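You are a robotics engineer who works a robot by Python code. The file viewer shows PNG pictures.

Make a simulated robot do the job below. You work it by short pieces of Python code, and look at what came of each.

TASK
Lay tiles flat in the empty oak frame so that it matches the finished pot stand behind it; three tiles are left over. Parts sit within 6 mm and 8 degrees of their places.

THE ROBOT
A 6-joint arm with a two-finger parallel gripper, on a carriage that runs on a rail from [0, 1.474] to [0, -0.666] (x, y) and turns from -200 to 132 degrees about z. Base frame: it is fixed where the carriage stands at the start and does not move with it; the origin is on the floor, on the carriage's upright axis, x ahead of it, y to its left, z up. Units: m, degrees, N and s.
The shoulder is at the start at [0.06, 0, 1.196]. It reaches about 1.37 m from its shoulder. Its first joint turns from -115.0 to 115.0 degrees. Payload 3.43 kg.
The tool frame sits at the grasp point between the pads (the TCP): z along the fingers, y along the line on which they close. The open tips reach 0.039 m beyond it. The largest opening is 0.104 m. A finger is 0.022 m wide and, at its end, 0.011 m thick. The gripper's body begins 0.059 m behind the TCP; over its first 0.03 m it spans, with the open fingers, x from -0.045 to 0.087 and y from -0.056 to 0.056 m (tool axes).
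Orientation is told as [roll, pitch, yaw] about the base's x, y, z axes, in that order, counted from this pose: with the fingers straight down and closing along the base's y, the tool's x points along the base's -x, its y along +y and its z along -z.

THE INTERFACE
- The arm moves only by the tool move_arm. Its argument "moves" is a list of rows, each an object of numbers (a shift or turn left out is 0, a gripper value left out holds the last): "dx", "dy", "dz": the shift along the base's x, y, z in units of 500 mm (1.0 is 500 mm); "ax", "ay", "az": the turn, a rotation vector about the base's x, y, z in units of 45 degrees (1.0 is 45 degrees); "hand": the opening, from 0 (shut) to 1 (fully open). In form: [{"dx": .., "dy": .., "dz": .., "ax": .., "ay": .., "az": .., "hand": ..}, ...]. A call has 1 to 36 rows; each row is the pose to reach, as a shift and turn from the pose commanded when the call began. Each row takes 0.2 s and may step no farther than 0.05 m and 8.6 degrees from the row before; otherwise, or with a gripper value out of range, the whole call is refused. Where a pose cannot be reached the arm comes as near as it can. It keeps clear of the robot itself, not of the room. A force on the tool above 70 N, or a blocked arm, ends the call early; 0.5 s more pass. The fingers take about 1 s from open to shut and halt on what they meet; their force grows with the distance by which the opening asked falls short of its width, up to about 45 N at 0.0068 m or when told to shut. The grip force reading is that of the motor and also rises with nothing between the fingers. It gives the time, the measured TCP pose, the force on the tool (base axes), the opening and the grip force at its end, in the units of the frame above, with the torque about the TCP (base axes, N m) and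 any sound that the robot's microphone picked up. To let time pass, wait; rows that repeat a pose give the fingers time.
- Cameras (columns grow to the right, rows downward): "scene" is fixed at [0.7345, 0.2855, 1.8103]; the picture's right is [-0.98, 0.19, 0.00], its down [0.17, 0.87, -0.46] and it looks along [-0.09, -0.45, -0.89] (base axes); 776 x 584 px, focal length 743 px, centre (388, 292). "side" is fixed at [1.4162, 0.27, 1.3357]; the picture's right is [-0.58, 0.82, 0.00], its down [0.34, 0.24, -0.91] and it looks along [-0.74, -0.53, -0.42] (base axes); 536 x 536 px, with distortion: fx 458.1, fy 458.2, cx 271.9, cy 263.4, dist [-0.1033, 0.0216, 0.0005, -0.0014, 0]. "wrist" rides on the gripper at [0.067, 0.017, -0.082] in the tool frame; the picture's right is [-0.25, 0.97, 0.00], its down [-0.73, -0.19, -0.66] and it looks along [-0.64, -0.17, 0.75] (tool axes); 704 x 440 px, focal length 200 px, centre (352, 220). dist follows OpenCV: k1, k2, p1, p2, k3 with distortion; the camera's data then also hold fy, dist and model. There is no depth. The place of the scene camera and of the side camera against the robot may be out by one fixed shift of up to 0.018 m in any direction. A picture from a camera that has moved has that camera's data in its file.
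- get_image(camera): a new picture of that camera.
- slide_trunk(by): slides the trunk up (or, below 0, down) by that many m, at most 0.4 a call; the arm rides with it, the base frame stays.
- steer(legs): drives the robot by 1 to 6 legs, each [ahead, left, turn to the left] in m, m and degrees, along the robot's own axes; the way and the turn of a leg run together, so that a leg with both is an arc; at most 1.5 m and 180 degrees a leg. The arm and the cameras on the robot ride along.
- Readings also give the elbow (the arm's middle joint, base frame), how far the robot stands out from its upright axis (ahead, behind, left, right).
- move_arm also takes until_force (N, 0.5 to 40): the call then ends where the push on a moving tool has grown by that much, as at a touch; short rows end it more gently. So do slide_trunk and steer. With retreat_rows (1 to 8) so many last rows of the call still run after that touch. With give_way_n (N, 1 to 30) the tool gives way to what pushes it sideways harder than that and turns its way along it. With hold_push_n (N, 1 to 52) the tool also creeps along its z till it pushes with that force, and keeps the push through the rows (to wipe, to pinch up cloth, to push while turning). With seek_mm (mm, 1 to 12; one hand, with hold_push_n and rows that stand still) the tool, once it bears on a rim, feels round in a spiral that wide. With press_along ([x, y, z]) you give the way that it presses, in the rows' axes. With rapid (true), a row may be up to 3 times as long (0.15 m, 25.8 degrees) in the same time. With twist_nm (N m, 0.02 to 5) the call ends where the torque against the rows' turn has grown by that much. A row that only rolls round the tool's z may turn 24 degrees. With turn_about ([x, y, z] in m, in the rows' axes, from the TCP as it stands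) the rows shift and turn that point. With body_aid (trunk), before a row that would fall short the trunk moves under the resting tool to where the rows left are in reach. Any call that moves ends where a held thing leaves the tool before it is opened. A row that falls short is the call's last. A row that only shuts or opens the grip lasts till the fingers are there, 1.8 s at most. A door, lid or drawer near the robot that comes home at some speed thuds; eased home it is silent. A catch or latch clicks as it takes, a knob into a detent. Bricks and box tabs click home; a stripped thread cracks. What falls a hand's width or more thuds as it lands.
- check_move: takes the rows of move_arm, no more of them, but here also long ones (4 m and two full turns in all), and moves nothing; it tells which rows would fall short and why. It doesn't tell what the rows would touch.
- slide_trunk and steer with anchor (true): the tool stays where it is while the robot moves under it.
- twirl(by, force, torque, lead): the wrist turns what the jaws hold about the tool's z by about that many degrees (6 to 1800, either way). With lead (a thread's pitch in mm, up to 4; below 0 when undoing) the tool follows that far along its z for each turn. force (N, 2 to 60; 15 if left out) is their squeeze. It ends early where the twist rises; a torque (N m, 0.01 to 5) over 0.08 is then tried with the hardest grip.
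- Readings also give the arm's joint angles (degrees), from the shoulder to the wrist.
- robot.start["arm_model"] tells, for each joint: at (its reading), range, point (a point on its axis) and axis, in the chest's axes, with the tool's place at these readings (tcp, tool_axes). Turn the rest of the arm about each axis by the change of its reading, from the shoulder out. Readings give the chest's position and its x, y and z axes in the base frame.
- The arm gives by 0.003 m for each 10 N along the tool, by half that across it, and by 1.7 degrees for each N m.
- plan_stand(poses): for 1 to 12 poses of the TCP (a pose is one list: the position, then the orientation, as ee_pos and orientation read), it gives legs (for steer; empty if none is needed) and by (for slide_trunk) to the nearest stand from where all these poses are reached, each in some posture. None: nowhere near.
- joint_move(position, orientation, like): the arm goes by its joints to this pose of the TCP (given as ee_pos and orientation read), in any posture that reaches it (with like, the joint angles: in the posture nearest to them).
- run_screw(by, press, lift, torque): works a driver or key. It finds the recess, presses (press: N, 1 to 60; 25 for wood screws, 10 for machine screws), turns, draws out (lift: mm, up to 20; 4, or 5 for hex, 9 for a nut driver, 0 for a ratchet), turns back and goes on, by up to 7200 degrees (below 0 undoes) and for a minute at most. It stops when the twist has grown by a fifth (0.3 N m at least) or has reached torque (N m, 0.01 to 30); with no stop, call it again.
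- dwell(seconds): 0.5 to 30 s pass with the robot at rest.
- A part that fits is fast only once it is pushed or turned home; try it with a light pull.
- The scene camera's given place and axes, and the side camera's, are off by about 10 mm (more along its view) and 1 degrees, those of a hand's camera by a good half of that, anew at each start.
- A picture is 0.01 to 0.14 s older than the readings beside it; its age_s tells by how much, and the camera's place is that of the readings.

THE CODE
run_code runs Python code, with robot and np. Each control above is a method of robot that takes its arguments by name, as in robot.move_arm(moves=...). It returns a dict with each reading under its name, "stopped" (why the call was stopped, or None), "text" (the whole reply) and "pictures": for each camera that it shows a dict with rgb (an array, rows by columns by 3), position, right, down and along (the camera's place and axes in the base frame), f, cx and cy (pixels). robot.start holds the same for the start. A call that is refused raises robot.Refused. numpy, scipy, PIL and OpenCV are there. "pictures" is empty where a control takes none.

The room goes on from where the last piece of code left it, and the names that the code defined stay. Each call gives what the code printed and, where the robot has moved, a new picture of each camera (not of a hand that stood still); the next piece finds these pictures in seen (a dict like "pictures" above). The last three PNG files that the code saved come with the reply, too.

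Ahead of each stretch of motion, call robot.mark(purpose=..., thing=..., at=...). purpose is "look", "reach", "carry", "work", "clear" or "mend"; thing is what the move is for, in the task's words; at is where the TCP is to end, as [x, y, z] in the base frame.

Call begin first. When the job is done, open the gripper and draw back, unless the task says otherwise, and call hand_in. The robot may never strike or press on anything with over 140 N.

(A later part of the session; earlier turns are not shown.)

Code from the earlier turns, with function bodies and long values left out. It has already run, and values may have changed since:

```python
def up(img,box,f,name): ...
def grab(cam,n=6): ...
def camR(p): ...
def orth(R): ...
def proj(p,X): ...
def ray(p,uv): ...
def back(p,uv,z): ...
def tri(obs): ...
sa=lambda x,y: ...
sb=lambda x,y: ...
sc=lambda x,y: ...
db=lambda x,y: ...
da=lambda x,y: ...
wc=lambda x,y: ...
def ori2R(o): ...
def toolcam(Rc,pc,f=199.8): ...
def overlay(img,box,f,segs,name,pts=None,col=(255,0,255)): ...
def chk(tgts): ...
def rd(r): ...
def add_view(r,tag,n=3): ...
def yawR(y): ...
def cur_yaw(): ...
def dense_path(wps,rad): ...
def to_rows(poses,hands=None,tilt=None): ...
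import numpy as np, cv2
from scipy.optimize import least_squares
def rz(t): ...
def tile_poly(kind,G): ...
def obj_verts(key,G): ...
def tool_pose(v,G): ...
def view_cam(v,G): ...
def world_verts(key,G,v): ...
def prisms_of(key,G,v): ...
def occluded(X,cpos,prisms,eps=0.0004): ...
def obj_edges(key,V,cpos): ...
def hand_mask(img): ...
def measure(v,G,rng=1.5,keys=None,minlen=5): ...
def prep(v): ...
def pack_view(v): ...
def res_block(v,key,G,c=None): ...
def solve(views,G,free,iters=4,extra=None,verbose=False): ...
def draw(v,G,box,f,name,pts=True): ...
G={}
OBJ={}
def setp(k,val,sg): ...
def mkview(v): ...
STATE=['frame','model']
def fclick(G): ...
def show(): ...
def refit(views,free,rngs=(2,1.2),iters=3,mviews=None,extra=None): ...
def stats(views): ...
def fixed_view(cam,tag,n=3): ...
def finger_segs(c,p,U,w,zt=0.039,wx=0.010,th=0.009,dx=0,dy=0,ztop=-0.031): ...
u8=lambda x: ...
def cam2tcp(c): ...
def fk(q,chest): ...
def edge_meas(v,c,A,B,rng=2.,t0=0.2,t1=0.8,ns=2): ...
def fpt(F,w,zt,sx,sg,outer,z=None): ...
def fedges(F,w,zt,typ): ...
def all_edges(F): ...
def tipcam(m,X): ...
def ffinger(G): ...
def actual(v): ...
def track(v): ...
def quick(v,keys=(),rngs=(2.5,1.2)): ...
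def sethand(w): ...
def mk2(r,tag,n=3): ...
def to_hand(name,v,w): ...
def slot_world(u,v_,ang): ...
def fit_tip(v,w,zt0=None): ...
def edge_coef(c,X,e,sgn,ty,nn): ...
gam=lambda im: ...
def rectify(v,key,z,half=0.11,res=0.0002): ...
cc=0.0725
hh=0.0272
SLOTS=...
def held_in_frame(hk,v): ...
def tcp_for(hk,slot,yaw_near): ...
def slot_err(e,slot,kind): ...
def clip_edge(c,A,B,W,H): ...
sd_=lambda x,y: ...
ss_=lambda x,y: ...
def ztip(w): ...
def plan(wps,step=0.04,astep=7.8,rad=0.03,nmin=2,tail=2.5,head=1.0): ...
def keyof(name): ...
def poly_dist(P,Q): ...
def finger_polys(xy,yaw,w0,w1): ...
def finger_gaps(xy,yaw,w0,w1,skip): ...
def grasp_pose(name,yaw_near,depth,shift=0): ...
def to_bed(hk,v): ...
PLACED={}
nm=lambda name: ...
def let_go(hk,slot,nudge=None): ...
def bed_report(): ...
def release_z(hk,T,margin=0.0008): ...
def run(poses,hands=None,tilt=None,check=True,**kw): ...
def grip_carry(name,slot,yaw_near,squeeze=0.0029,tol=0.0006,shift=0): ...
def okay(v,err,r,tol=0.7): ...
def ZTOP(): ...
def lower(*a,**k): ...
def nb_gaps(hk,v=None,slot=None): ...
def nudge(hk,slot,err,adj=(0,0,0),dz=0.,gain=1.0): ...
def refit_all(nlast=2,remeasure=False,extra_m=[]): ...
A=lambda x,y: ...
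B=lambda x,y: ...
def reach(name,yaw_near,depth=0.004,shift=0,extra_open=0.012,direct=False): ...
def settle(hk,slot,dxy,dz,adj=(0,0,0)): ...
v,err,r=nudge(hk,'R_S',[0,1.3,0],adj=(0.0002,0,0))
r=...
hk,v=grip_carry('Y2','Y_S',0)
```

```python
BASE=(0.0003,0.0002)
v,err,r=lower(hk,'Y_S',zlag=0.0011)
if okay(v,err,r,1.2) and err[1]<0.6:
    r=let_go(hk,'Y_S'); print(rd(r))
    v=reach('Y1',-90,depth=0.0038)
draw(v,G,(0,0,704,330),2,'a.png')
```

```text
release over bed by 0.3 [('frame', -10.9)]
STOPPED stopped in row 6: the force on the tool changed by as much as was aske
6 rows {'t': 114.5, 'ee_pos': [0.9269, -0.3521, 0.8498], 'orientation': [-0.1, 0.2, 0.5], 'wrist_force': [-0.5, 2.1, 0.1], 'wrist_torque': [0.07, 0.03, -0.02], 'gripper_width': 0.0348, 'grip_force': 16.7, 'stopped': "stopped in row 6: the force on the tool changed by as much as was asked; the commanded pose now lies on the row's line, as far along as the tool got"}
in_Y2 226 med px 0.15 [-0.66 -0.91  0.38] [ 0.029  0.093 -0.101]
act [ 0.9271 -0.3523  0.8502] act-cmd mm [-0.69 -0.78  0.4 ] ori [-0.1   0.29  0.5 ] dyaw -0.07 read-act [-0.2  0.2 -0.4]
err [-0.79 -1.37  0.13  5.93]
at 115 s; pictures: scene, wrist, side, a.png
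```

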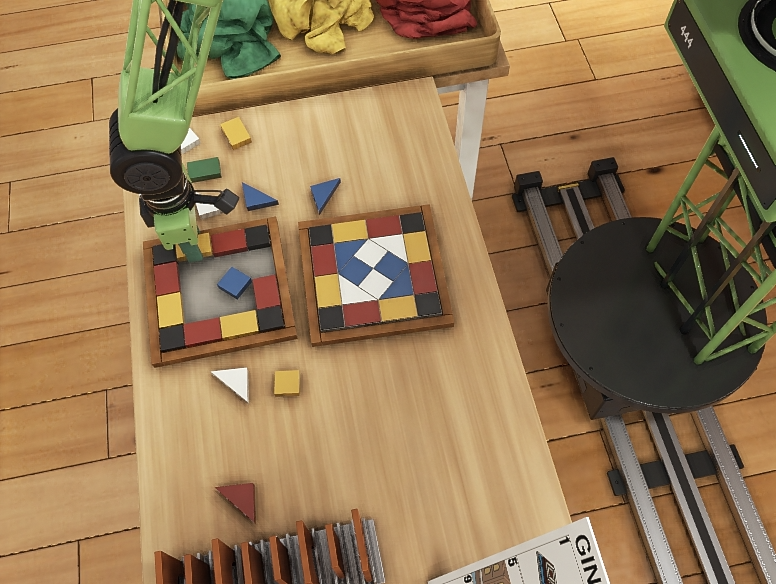

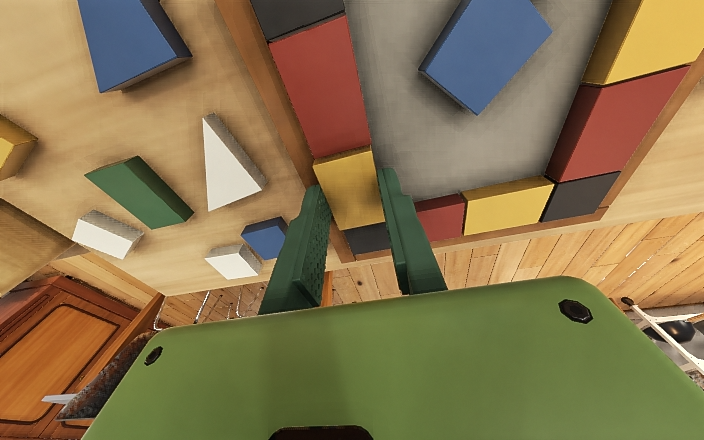

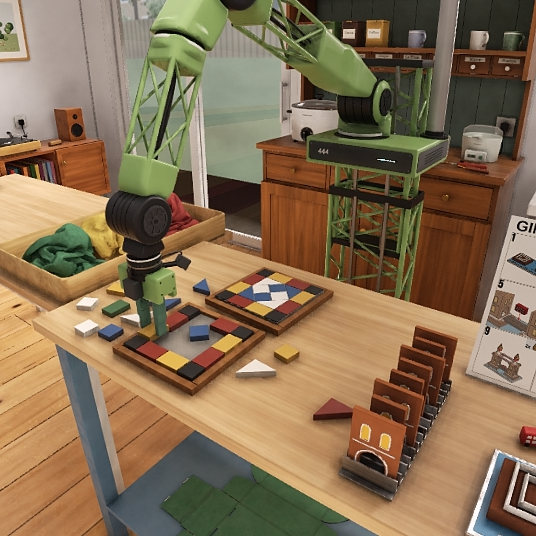

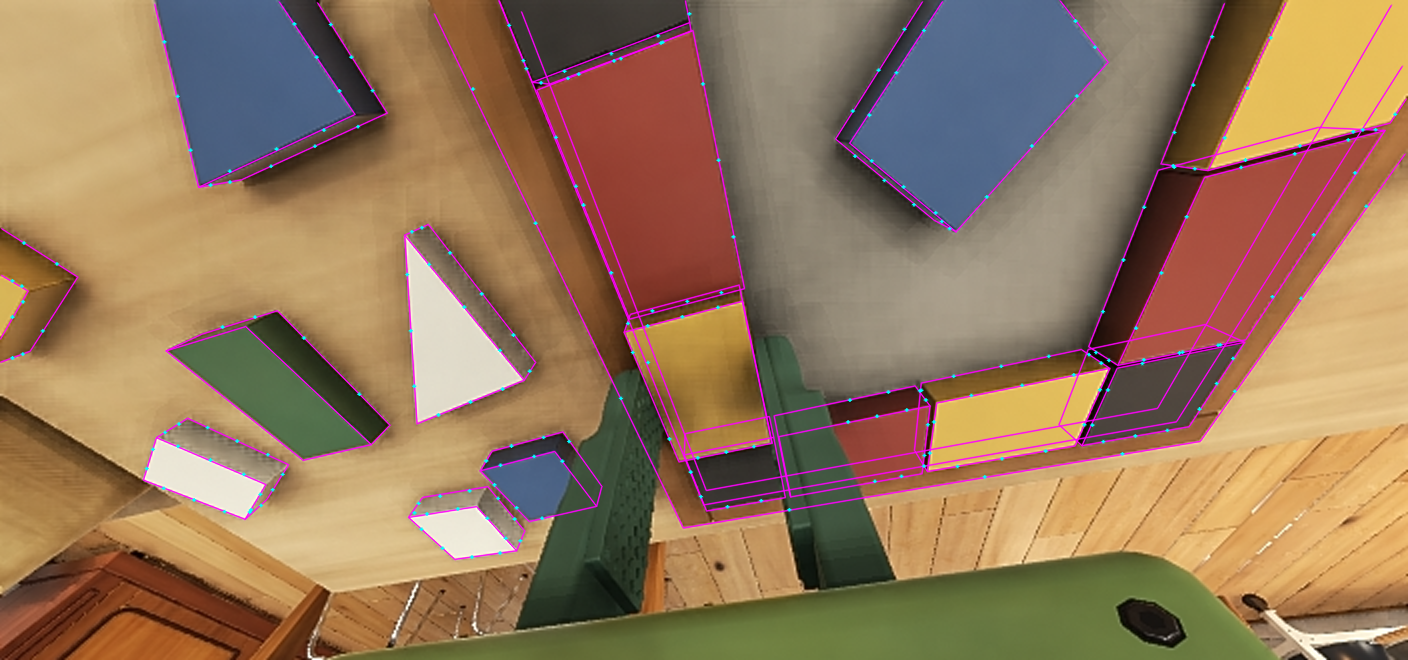

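```python
robot.mark(purpose='carry',thing='yellow border tile',at=[0.9277,-0.351,0.8445])
v,err,r=settle(hk,'Y_S',(0.0004,0.0012),-0.0062)
if okay(v,err,r,1.2) and err[1]<0.6:
    r=let_go(hk,'Y_S'); print(rd(r))
    v=reach('Y1',-90,depth=0.0038)
draw(v,G,(0,0,704,330),2,'a.png')
```

```text
{'t': 115.5, 'ee_pos': [0.9282, -0.3506, 0.8449], 'orientation': [-0.1, 0.2, 0.5], 'wrist_force': [0.1, -0.1, 0.3], 'wrist_torque': [-0.01, -0.02, 0.02], 'gripper_width': 0.0348, 'grip_force': 17.4, 'stopped': None}
act [ 0.9276 -0.3511  0.8451] act-cmd mm [-0.6  -0.78  1.1 ] ori [-0.2   0.27  0.55] dyaw -0.02 read-act [ 0.6  0.5 -0.2]
err [-0.28 -0.2   0.18  0.83]
{'t': 116.0, 'ee_pos': [0.928, -0.3503, 0.8451], 'orientation': [-0.1, 0.2, 0.5], 'wrist_force': [0.2, 0.0, -1.1], 'wrist_torque': [-0.04, 0.0, 0.04], 'gripper_width': 0.0377, 'grip_force': 0.0, 'stopped': None}
grasp [  0.8412  -0.5759   0.8342 -73.5896] finger gaps []
14 rows {'t': 119.1, 'ee_pos': [0.8421, -0.577, 0.8334], 'orientation': [-0.1, -0.1, -73.7], 'wrist_force': [-0.8, -0.8, -0.2], 'wrist_torque': [0.0, 0.0, 0.01], 'gripper_width': 0.0465, 'grip_force': 0.0, 'stopped': None}
at_Y1 49 med px 0.13 [-0.86 -0.42  0.18] [0.157 0.032 0.144]
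act [ 0.8427 -0.5769  0.8334] act-cmd mm [ 1.84 -0.99  0.19] ori [-6.000e-02  7.000e-02 -7.361e+01] dyaw -0.02 read-act [-0.6 -0.1 -0. ]
tile in hand frame [ -1.36  -1.18 -21.5 ] depth when shut 4.61
at 119 s; pictures: scene, wrist, side, a.png
```

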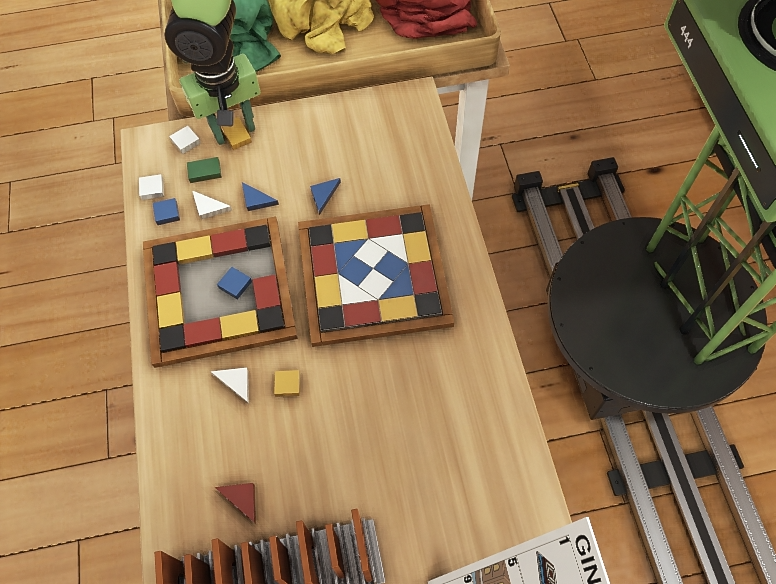

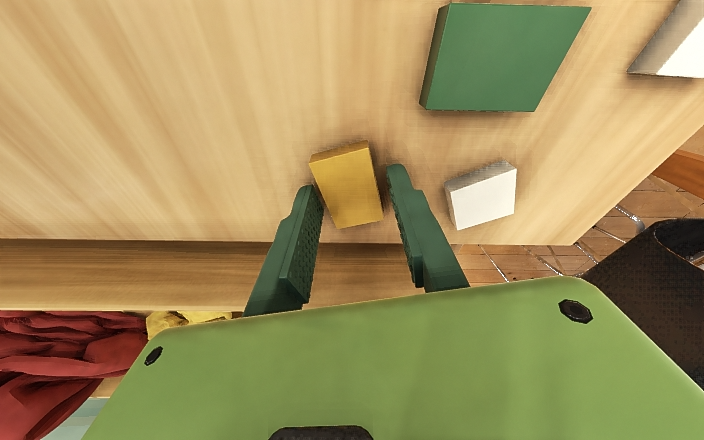

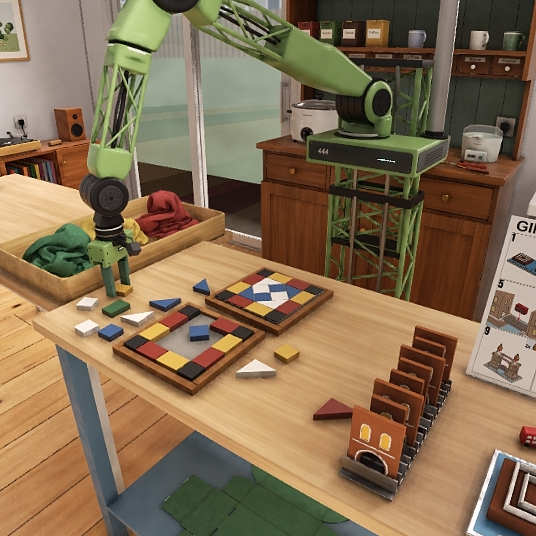

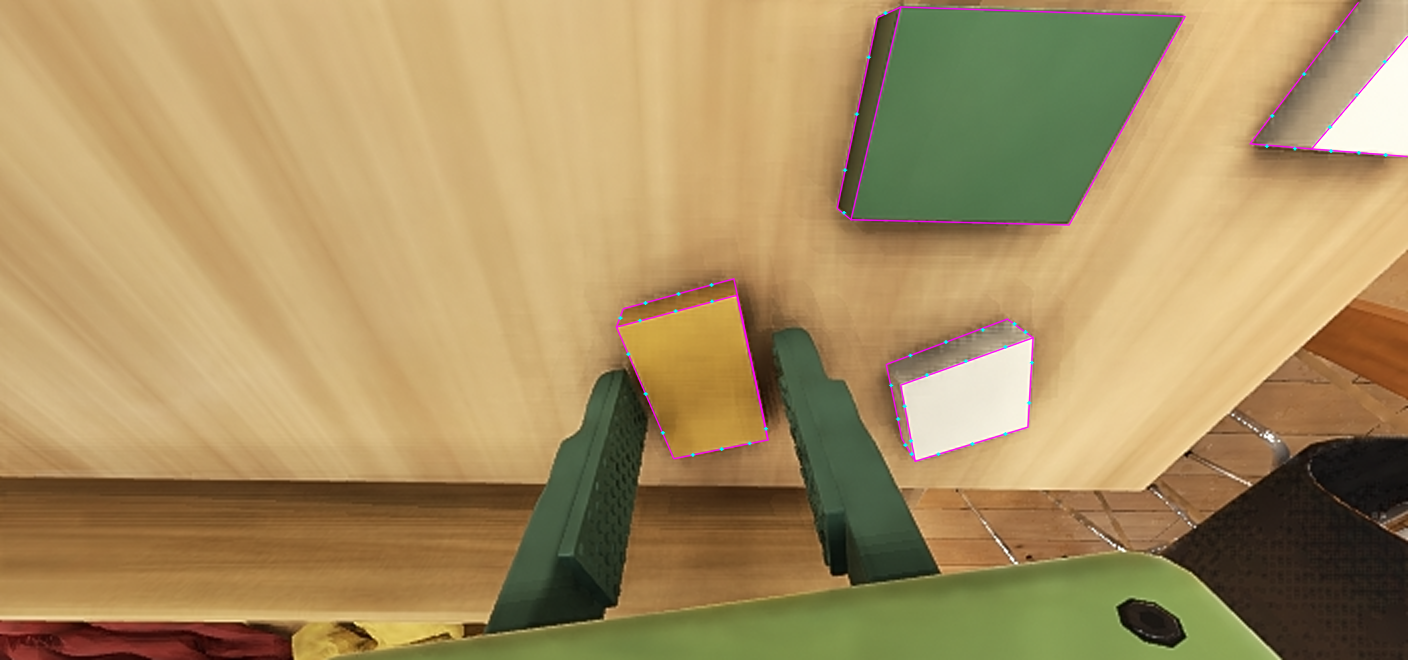

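```python
SLOTS['Y_W']=(-cc+0.0001,-hh+0.0005,90)
OFF=np.array([0.0002,-0.0002,0.0010])
hk,v=grip_carry('Y1','Y_W',-90)
print(nb_gaps(hk,v),nb_gaps(hk,slot=SLOTS['Y_W'])); draw(v,G,(100,30,560,320),3,'a.png')
```

```text
correction [-1.54  0.99  0.81]
grip 0.0351 17.3 [-0.5, -0.2, 0.1]
13 rows {'t': 122.8, 'ee_pos': [0.8288, -0.3042, 0.858], 'orientation': [0.1, 0.1, -89.9], 'wrist_force': [0.5, -0.5, -1.7], 'wrist_torque': [-0.02, -0.01, 0.01], 'gripper_width': 0.0351, 'grip_force': 16.3, 'stopped': None}
hov_Y1 179 med px 0.11 [-0.69 -0.65  0.03] [-0.018  0.127  0.021]
act [ 0.8283 -0.3054  0.8584] act-cmd mm [-0.48  0.27 -0.82] ori [ 4.000e-02  5.000e-02 -8.986e+01] dyaw -0.27 read-act [ 0.5  1.2 -0.4]
in hand [ 3.300e-01  2.000e-02 -2.087e+01] [-0.15 -0.02 -0.15] err [-0.67  0.17 -0.42 15.7 ]
  K++ K2 [-0.38  0.42  0.39];  K-+ K3 [0.3  0.01 0.04];  R_N R2 [ 0.48  0.12 -0.  ];  R_E R3 [ 0.09 -0.19  0.37];  R_W R4 [-0.06  1.62  0.14];  K+- K4 [-0.06 -0.37 -0.24];  Y_E Y3 [-0.79 -0.09  0.04];  Y_N Y4 [ 0.98  0.24 -0.03];  B_W B2 [ 0.07 -0.24  0.07];  K-- K1 [ 0.68 -0.5  -0.29];  R_S R1 [ 0.03 -0.27  0.13];  Y_S Y2 [-0.27  0.19  0.12];
{'K1': 2.94, 'R1': 2.7, 'B2': 2.7, 'R4': 2.72, 'rim_u': -0.11} {'K1': 2.75, 'R1': 2.68, 'B2': 2.23, 'R4': 2.98, 'rim_u': 0.75}
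at 123 s; pictures: scene, wrist, side, a.png
```

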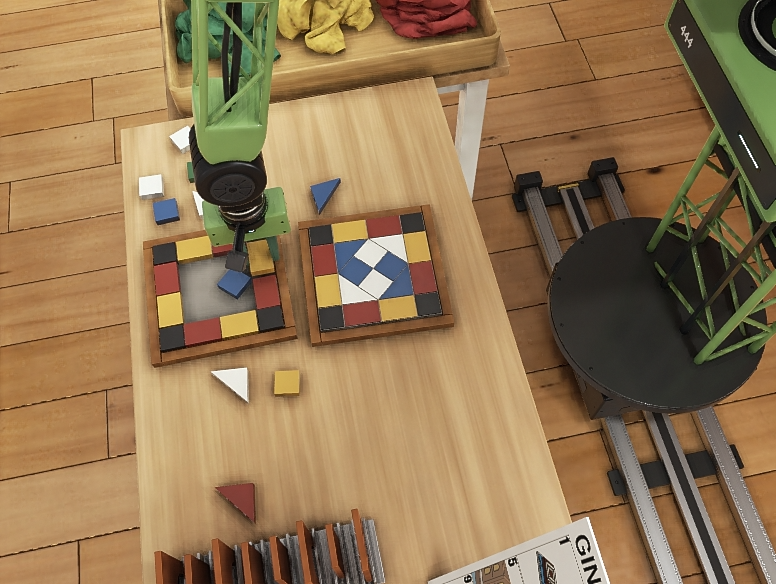

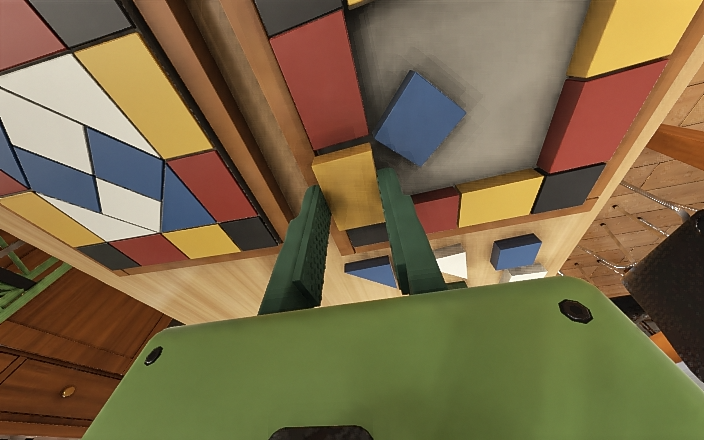

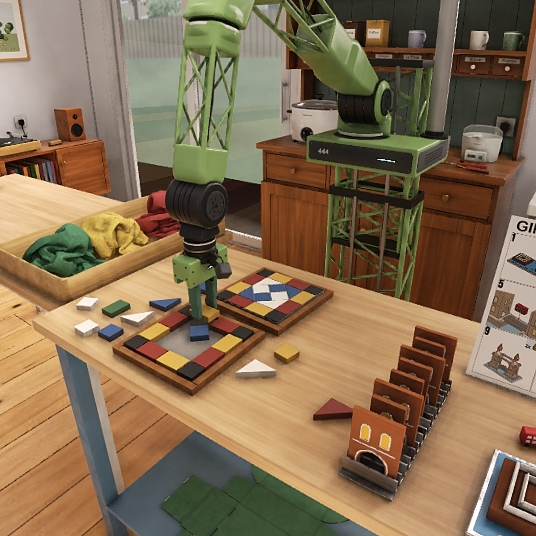

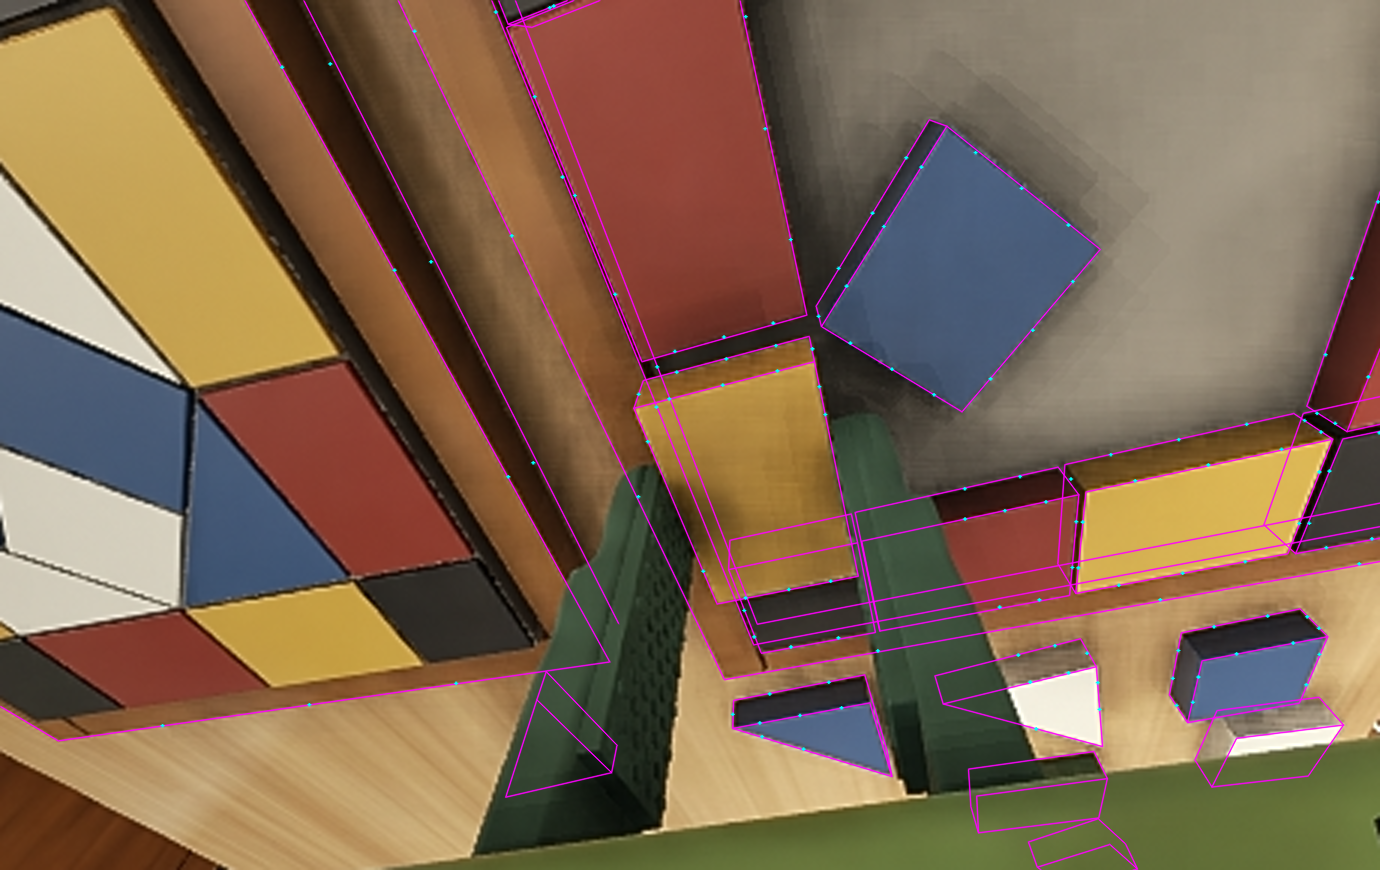

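```python
for sl,yw in(('W_S',-45),('W_N',45)):
    tg=slot_world(*SLOTS[sl]); xy=tg[:2]+rz(np.radians(yw+0.44))@np.array([-0.0055,0]); print(sl,finger_gaps(xy,yw+0.44,0.0367,0.0407,hk))
BASE=(0.0,0.0)
v,err,r=lower(hk,'Y_W',adj=(0.0001,0,0),zlag=0.0)
if okay(v,err,r,1.4) and err[0]<0.55:
    r=let_go(hk,'Y_W'); print(rd(r))
    OFF=np.array([0.0003,-0.0003,0.0002])
    v=reach('W1',-60,depth=0.0042,shift=-0.0055)
draw(v,G,(0,0,704,330),2,'a.png')
```

```text
W_S [('R1b46', np.float64(2.0), np.float64(0.8218)), ('B2b42', np.float64(3.2), np.float64(0.8218))]
W_N [('Y4b40', np.float64(2.0), np.float64(0.8218)), ('B2b42', np.float64(3.5), np.float64(0.8218))]
release over bed by 1.57 [('frame', -10.7)]
STOPPED stopped in row 6: the force on the tool changed by as much as was aske
6 rows {'t': 124.9, 'ee_pos': [0.8298, -0.306, 0.8445], 'orientation': [0.2, -0.1, -89.4], 'wrist_force': [-0.4, 0.1, 0.1], 'wrist_torque': [0.02, 0.01, -0.01], 'gripper_width': 0.0351, 'grip_force': 16.0, 'stopped': "stopped in row 6: the force on the tool changed by as much as was asked; the commanded pose now lies on the row's line, as far along as the tool got"}
in_Y1 168 med px 0.13 [ 0.68 -0.43  0.86] [0.044 0.047 0.028]
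act [ 0.8299 -0.3056  0.8435] act-cmd mm [ 0.58  0.07 -0.96] ori [  0.1    0.11 -89.29] dyaw 0.07 read-act [-0.1 -0.4  1. ]
err [ 0.86 -0.06  0.15  0.83]
at 125 s; pictures: scene, wrist, side, a.png
```

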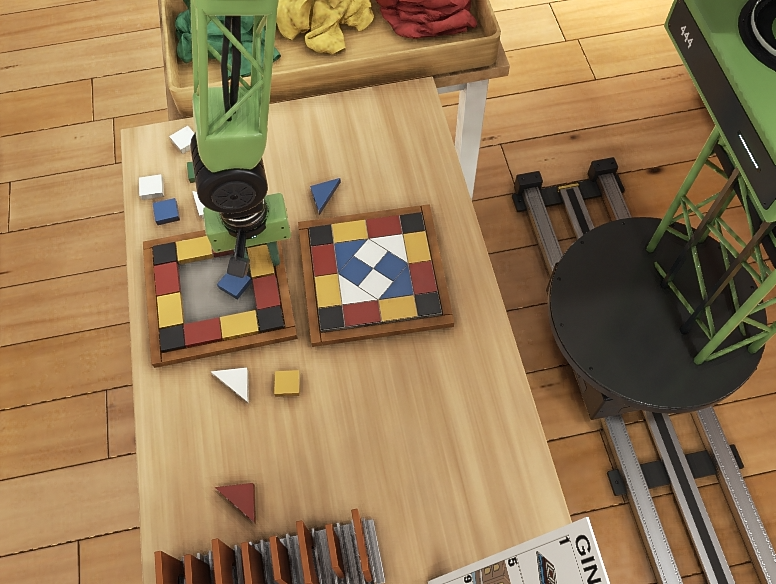

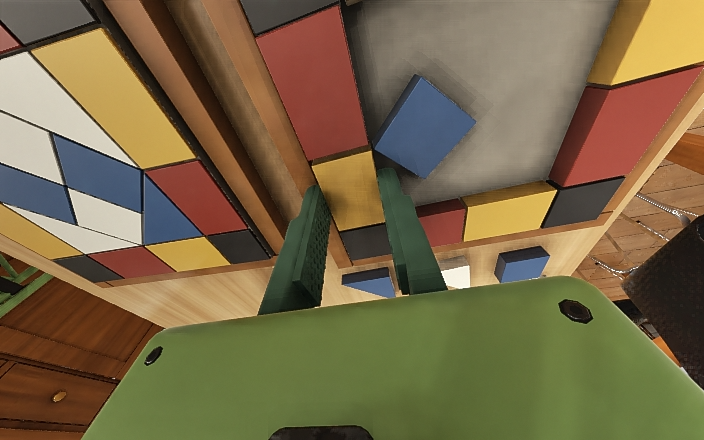

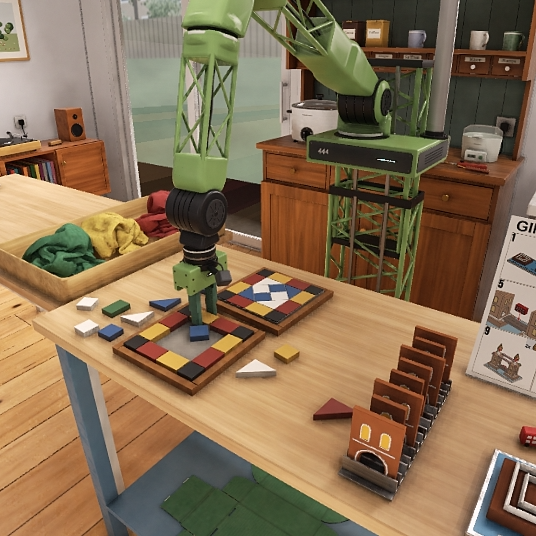

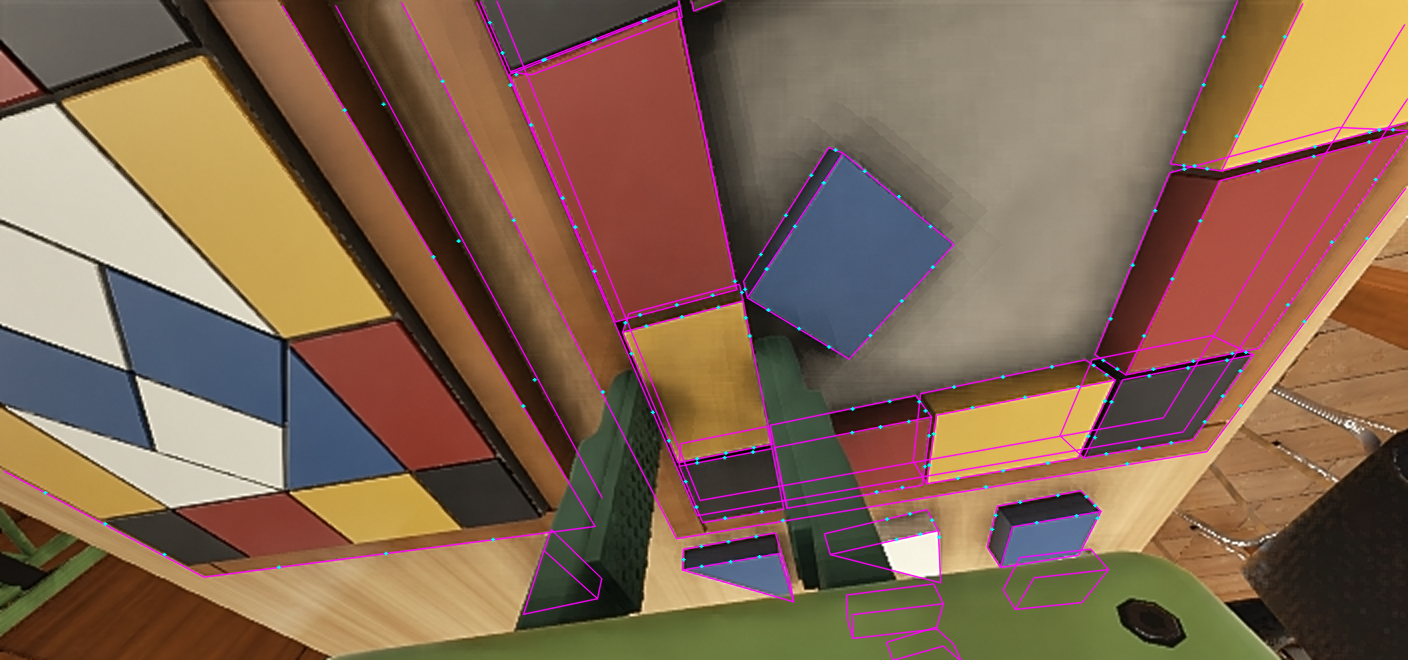

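```python
release_z.__defaults__=(0.0019,)
v,err,r=nudge(hk,'Y_W',[1.3,0,0],dz=0.0007)
if err[0]<0.6:
    r=let_go(hk,'Y_W'); print(rd(r))
    OFF=np.array([0.0003,-0.0003,0.0002])
    v=reach('W1',-60,depth=0.0042,shift=-0.0055)
draw(v,G,(0,0,704,330),2,'a.png')
```

```text
{'t': 125.4, 'ee_pos': [0.8284, -0.3054, 0.8448], 'orientation': [0.3, -0.1, -89.4], 'wrist_force': [0.1, -0.1, 0.0], 'wrist_torque': [0.0, -0.01, 0.0], 'gripper_width': 0.0351, 'grip_force': 16.4, 'stopped': None}
act [ 0.8283 -0.3054  0.8444] act-cmd mm [0.3  0.36 0.13] ori [ 1.600e-01  7.000e-02 -8.936e+01] dyaw 0.01 read-act [ 0.1 -0.   0.4]
err [-0.59  0.21  0.08  1.66]
{'t': 126.2, 'ee_pos': [0.8283, -0.3053, 0.845], 'orientation': [0.2, -0.1, -89.4], 'wrist_force': [0.0, 0.1, -0.1], 'wrist_torque': [0.0, 0.02, -0.02], 'gripper_width': 0.0379, 'grip_force': 0.1, 'stopped': None}
grasp [  0.9258  -0.5758   0.8341 -62.8467] finger gaps []
12 rows {'t': 128.9, 'ee_pos': [0.9245, -0.5736, 0.8333], 'orientation': [0.1, 0.0, -63.2], 'wrist_force': [-0.2, 0.5, -0.3], 'wrist_torque': [-0.01, -0.02, 0.0], 'gripper_width': 0.0488, 'grip_force': 0.0, 'stopped': None}
at_W1 33 med px 0.20 [-0.3  -0.45  0.91] [-0.027  0.06  -0.06 ]
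act [ 0.9252 -0.5751  0.8348] act-cmd mm [-0.34  0.36  0.84] ori [  0.09   0.24 -63.2 ] dyaw -0.35 read-act [-0.7  1.5 -1.5]
tile in hand frame [  6.48   0.27 -22.94] depth when shut 3.56
at 129 s; pictures: scene, wrist, side, a.png
```

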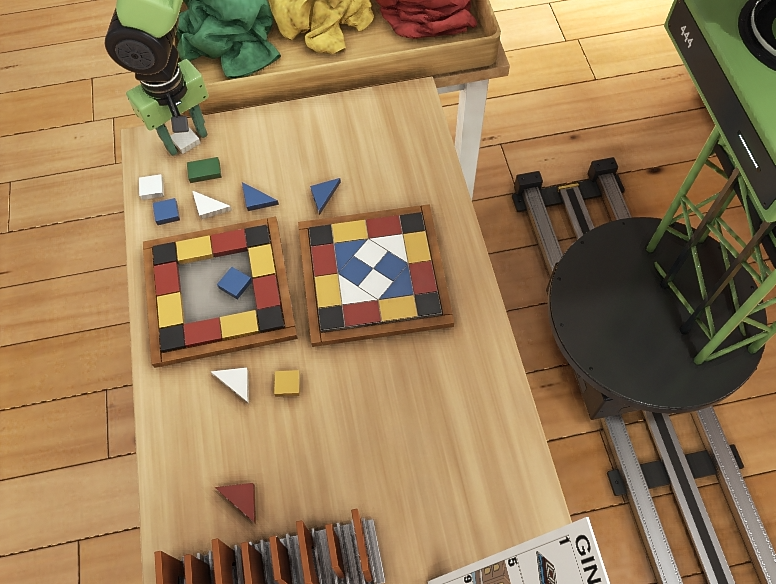

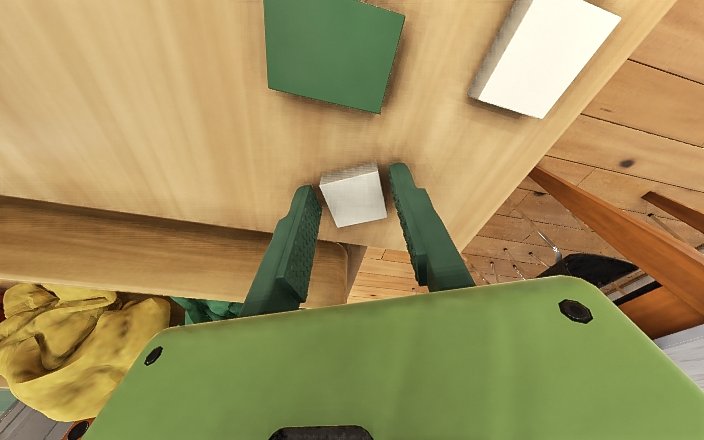

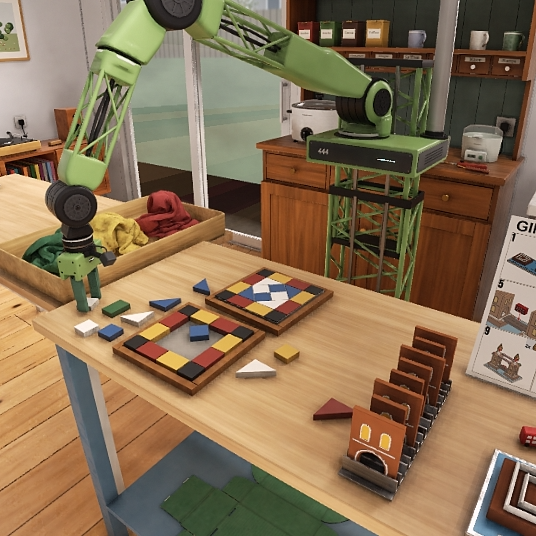

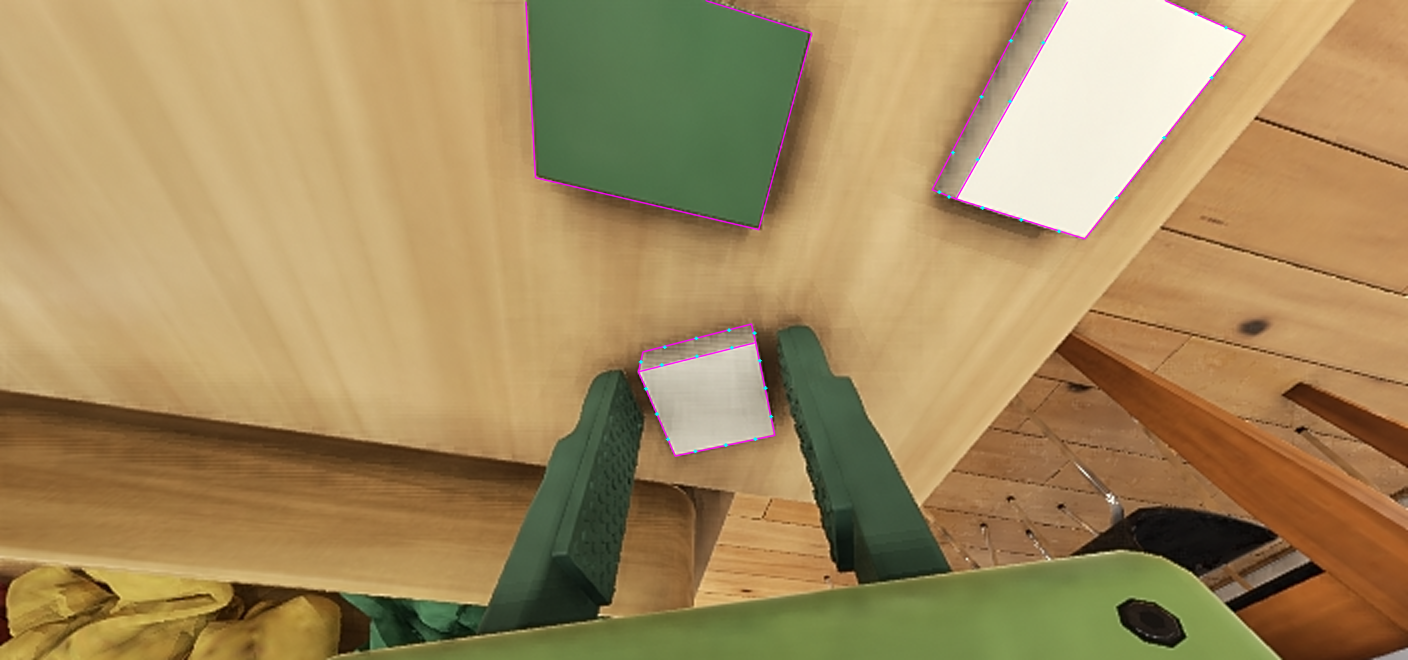

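```python
from scipy.optimize import minimize
KIND=lambda sl:'tr' if sl[1]=='T' else 'sq'
SL0=dict(SLOTS)
def replan():
    rem=[sl for sl in SLOTS if sl not in PLACED]; f=G['frame']; fixed=[]
    for k in STATE:
        if OBJ[k].get('on')=='bed':
            Q=obj_verts(k,G); fixed.append((OBJ[k]['name'],(Q[:len(Q)//2,:2]-f[:2])@rz(f[2])))
    polys=lambda x:[tile_poly(KIND(sl),G)@rz(np.radians(SL0[sl][2])).T+np.array(SL0[sl][:2])+x[2*i:2*i+2]/1000 for i,sl in enumerate(rem)]
    P0_=polys(np.zeros(2*len(rem))); pairs=[]
    for i,P in enumerate(P0_):
        pairs+=[(i,-1,j) for j,(n,Q) in enumerate(fixed) if poly_dist(P,Q)<0.004]+[(i,j,0) for j in range(i) if poly_dist(P,P0_[j])<0.004]
    def gaps(x):
        Ps=polys(x); return np.array([poly_dist(Ps[i],fixed[k][1] if j<0 else Ps[j]) for i,j,k in pairs])*1000
    so=minimize(lambda x:np.exp(-3*gaps(x)).sum()*100+0.01*(x**2).sum(),np.zeros(2*len(rem)),method='BFGS',options=dict(maxiter=40,eps=1e-3))
    g=gaps(so.x)
    for i,sl in enumerate(rem):
        SLOTS[sl]=(SL0[sl][0]+so.x[2*i]/1000,SL0[sl][1]+so.x[2*i+1]/1000,SL0[sl][2])
        print(sl,np.round(so.x[2*i:2*i+2],2),'min gap',round(min(g[n] for n,p in enumerate(pairs) if i in p[:2]),2),end='; ')
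    print()
replan()
hk,v=grip_carry('W1','W_S',-45,tol=0.001,shift=-0.0055)
replan(); print(nb_gaps(hk,v),nb_gaps(hk,slot=SLOTS['W_S'])); draw(v,G,(100,30,560,320),3,'a.png')
```

```text
BT+- [0.08 0.14] min gap 1.66; WT-- [-0.39 -0.05] min gap 1.87; BT-+ [-0.08 -0.01] min gap 1.72; WT++ [-0.64  0.17] min gap 1.63; W_S [-0.04 -0.15] min gap 1.67; W_N [-0.27 -0.07] min gap 1.69; B_E [-0.23 -0.05] min gap 1.68; 
grip 0.0369 13.0 [-1.0, -0.2, 0.3]
13 rows {'t': 133.3, 'ee_pos': [0.8964, -0.3007, 0.8621], 'orientation': [0.0, 0.1, -44.8], 'wrist_force': [-0.1, 0.4, -1.0], 'wrist_torque': [0.02, 0.0, -0.01], 'gripper_width': 0.0369, 'grip_force': 13.4, 'stopped': None}
hov_W1 228 med px 0.12 [ 1.37  0.53 -0.35] [-0.03   0.028 -0.043]
act [ 0.8965 -0.3003  0.8609] act-cmd mm [0.03 0.84 0.34] ori [ -0.24   0.17 -44.74] dyaw -0.14 read-act [-0.1 -0.4  1.2]
in hand [  6.97   0.08 -22.58] [ 8.983e+01  1.000e-02 -1.000e+00] err [ 0.03  0.79 -0.31 16.5 ]
  K++ K2 [-0.39  0.35  0.31];  K-+ K3 [ 0.31 -0.02  0.05];  R_N R2 [ 0.48  0.09 -0.04];  R_E R3 [ 0.08 -0.21  0.34];  R_W R4 [-0.04  1.64  0.14];  K+- K4 [-0.12 -0.39 -0.21];  Y_E Y3 [-0.82 -0.11 -0.03];  Y_N Y4 [ 0.99  0.21 -0.04];  B_W B2 [ 0.07 -0.25  0.01];  K-- K1 [ 0.7  -0.47 -0.27];  R_S R1 [ 0.04 -0.3   0.11];  Y_S Y2 [-0.26  0.18  0.1 ];  Y_W Y1 [-0.6   0.08  0.14];
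BT+- [0.13 0.07] min gap 1.61; WT-- [-0.48 -0.18] min gap 1.75; BT-+ [ 0.03 -0.14] min gap 1.82; WT++ [-0.71  0.08] min gap 1.63; W_S [-0.37 -0.38] min gap 1.62; W_N [-0.05 -0.31] min gap 1.63; B_E [-0.25 -0.57] min gap 1.64; 
{'Y2': 2.6, 'R1': 2.98, 'B2': 1.24} {'Y2': 1.96, 'R1': 2.12, 'B2': 1.62}
at 133 s; pictures: scene, wrist, side, a.png
```

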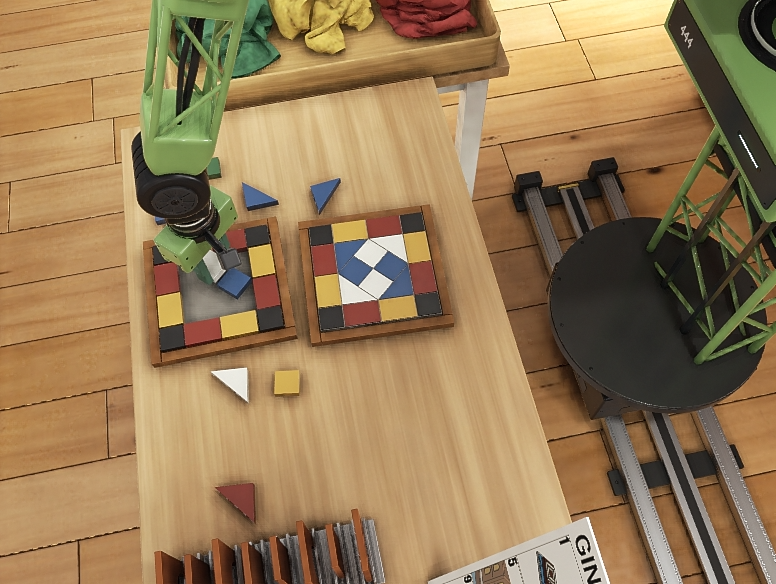

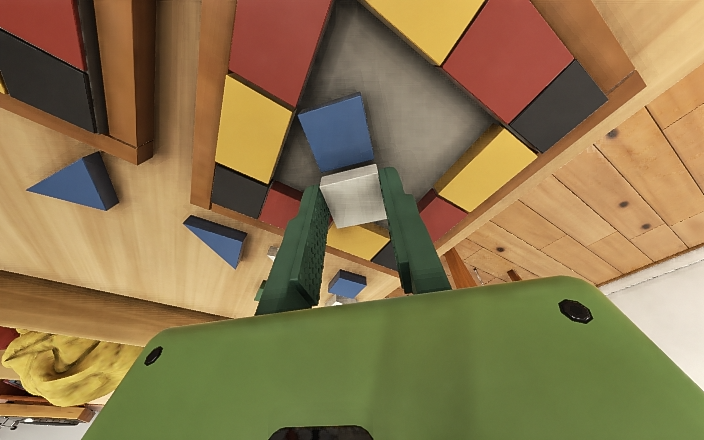

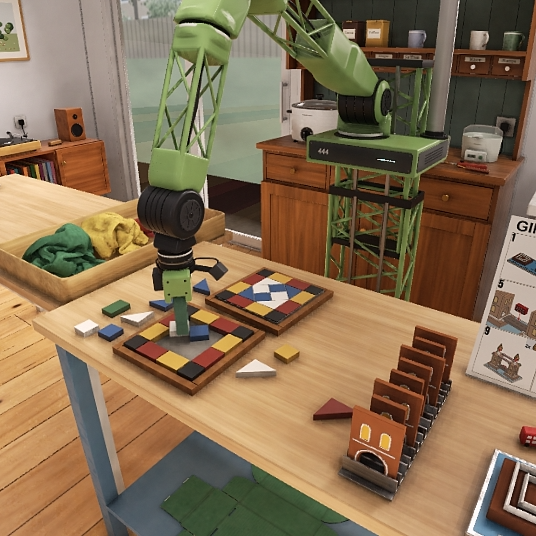

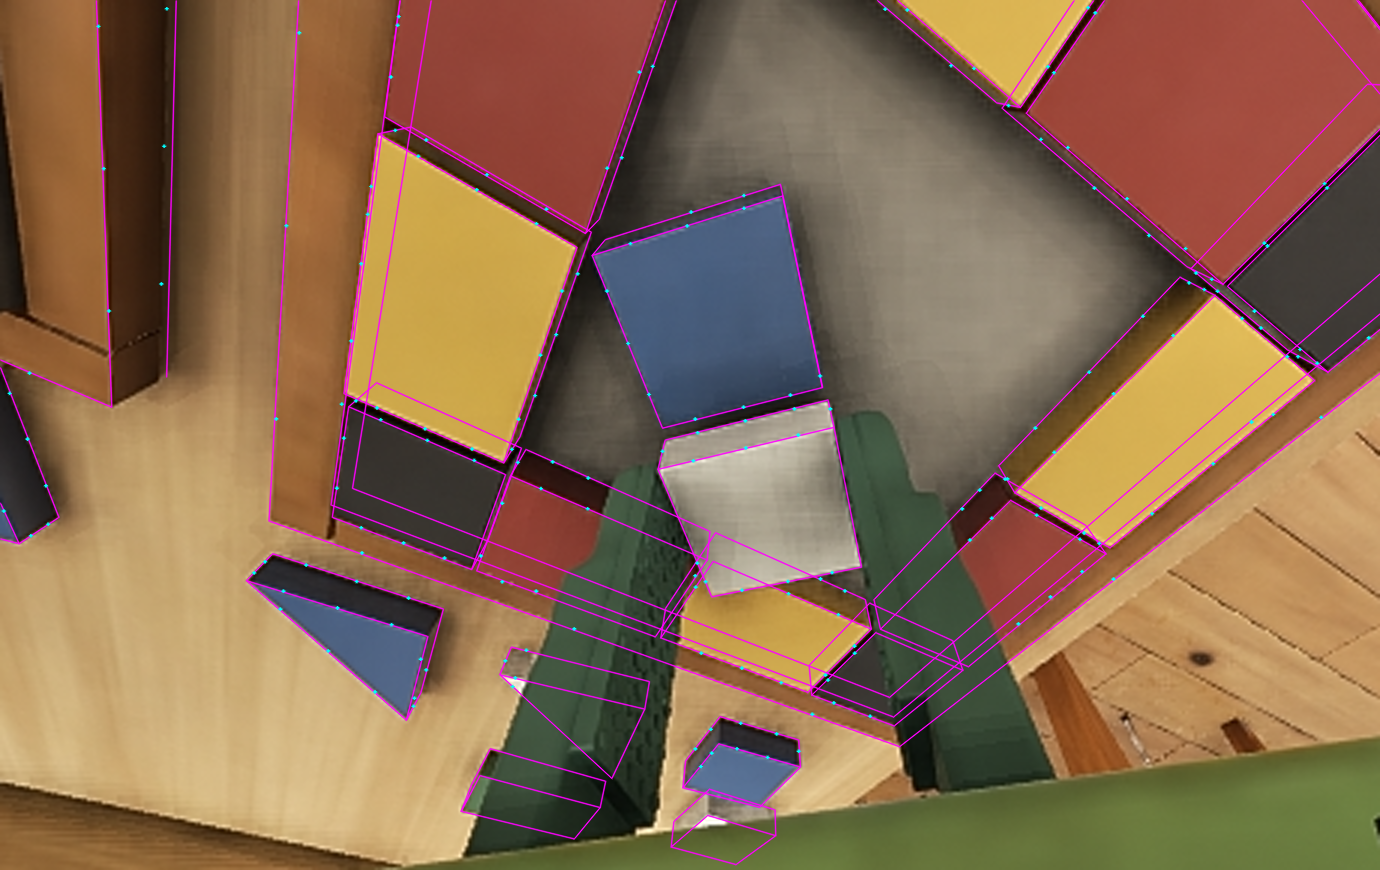

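```python
def face_gaps(P,Q):
    """gaps at both ends of the shared stretch of two facing edges, or None"""
    for i in range(len(P)):
        a,b=P[i],P[(i+1)%len(P)]; L=np.linalg.norm(b-a); t=(b-a)/L; n=np.array([t[1],-t[0]])
        for j in range(len(Q)):
            c,d=Q[j],Q[(j+1)%len(Q)]; t2=(d-c)/np.linalg.norm(d-c)
            if t@t2>-0.99 or abs((c-a)@n)>0.006: continue
            s0,s1=(d-a)@t,(c-a)@t; lo,hi=max(0,s0),min(L,s1)
            if hi-lo<0.015: continue
            return [((d+(c-d)*(x-s0)/(s1-s0))-a)@n for x in(lo,hi)]
    return None
def replan(quiet=False):
    rem=[sl for sl in SLOTS if sl not in PLACED]; f=G['frame']; fixed=[]
    for k in STATE:
        if OBJ[k].get('on')=='bed':
            Q=obj_verts(k,G); fixed.append((OBJ[k]['name'],(Q[:len(Q)//2,:2]-f[:2])@rz(f[2])))
    polys=lambda x:[tile_poly(KIND(sl),G)@rz(np.radians(SL0[sl][2]+x[3*i+2])).T+np.array(SL0[sl][:2])+x[3*i:3*i+2]/1000 for i,sl in enumerate(rem)]
    P0_=polys(np.zeros(3*len(rem))); pairs=[]
    for i,P in enumerate(P0_):
        pairs+=[(i,-1,j) for j,(n,Q) in enumerate(fixed) if face_gaps(P,Q)]+[(i,j,0) for j in range(i) if face_gaps(P,P0_[j])]
    def gaps(x):
        Ps=polys(x); return np.array([face_gaps(Ps[i],fixed[k][1] if j<0 else Ps[j]) for i,j,k in pairs])*1000
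    so=least_squares(lambda x:np.r_[np.exp(-gaps(x).ravel()),0.03*x[2::3]],np.zeros(3*len(rem)),diff_step=None)
    g=gaps(so.x).min(1)
    for i,sl in enumerate(rem):
        SLOTS[sl]=(SL0[sl][0]+so.x[3*i]/1000,SL0[sl][1]+so.x[3*i+1]/1000,SL0[sl][2]+so.x[3*i+2])
        if not quiet: print(sl,np.round(so.x[3*i:3*i+3],2),'gap',round(min(g[n] for n,p in enumerate(pairs) if i in p[:2]),2),end='; ')
    print()
replan()
AL=np.array([0.35,0.25]); BASE=(0.0001,0.0001)
v,err,r=lower(hk,'W_S',zlag=0.0002); print(nb_gaps(hk,v))
draw(v,G,(100,30,560,320),3,'a.png')
```

```text
BT+- [0.26 0.1  0.22] gap 1.63; WT-- [-0.47 -0.25 -0.03] gap 1.78; BT-+ [-0.05  0.16  0.13] gap 1.76; WT++ [-0.64  0.24 -0.07] gap 1.63; W_S [-0.17 -0.46  0.07] gap 1.77; W_N [-0.22 -0.07  0.03] gap 1.73; B_E [-0.3  -0.24  0.08] gap 1.85; 
release over bed by 0.3 []
6 rows {'t': 134.8, 'ee_pos': [0.8956, -0.3014, 0.8462], 'orientation': [0.0, 0.1, -44.8], 'wrist_force': [0.4, -0.5, 0.5], 'wrist_torque': [-0.01, 0.03, -0.01], 'gripper_width': 0.0369, 'grip_force': 12.8, 'stopped': None}
in_W1 230 med px 0.15 [-0.46 -1.5   0.18] [ 0.    -0.036  0.054]
act [ 0.8959 -0.3018  0.847 ] act-cmd mm [-0.18 -0.08  2.52] ori [ -0.23   0.19 -44.75] dyaw -0.41 read-act [-0.3  0.4 -0.8]
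err [-0.4  -0.41 -0.4   2.6 ]
{'Y2': 1.69, 'R1': 1.48, 'B2': 1.89}
at 135 s; pictures: scene, wrist, side, a.png
```

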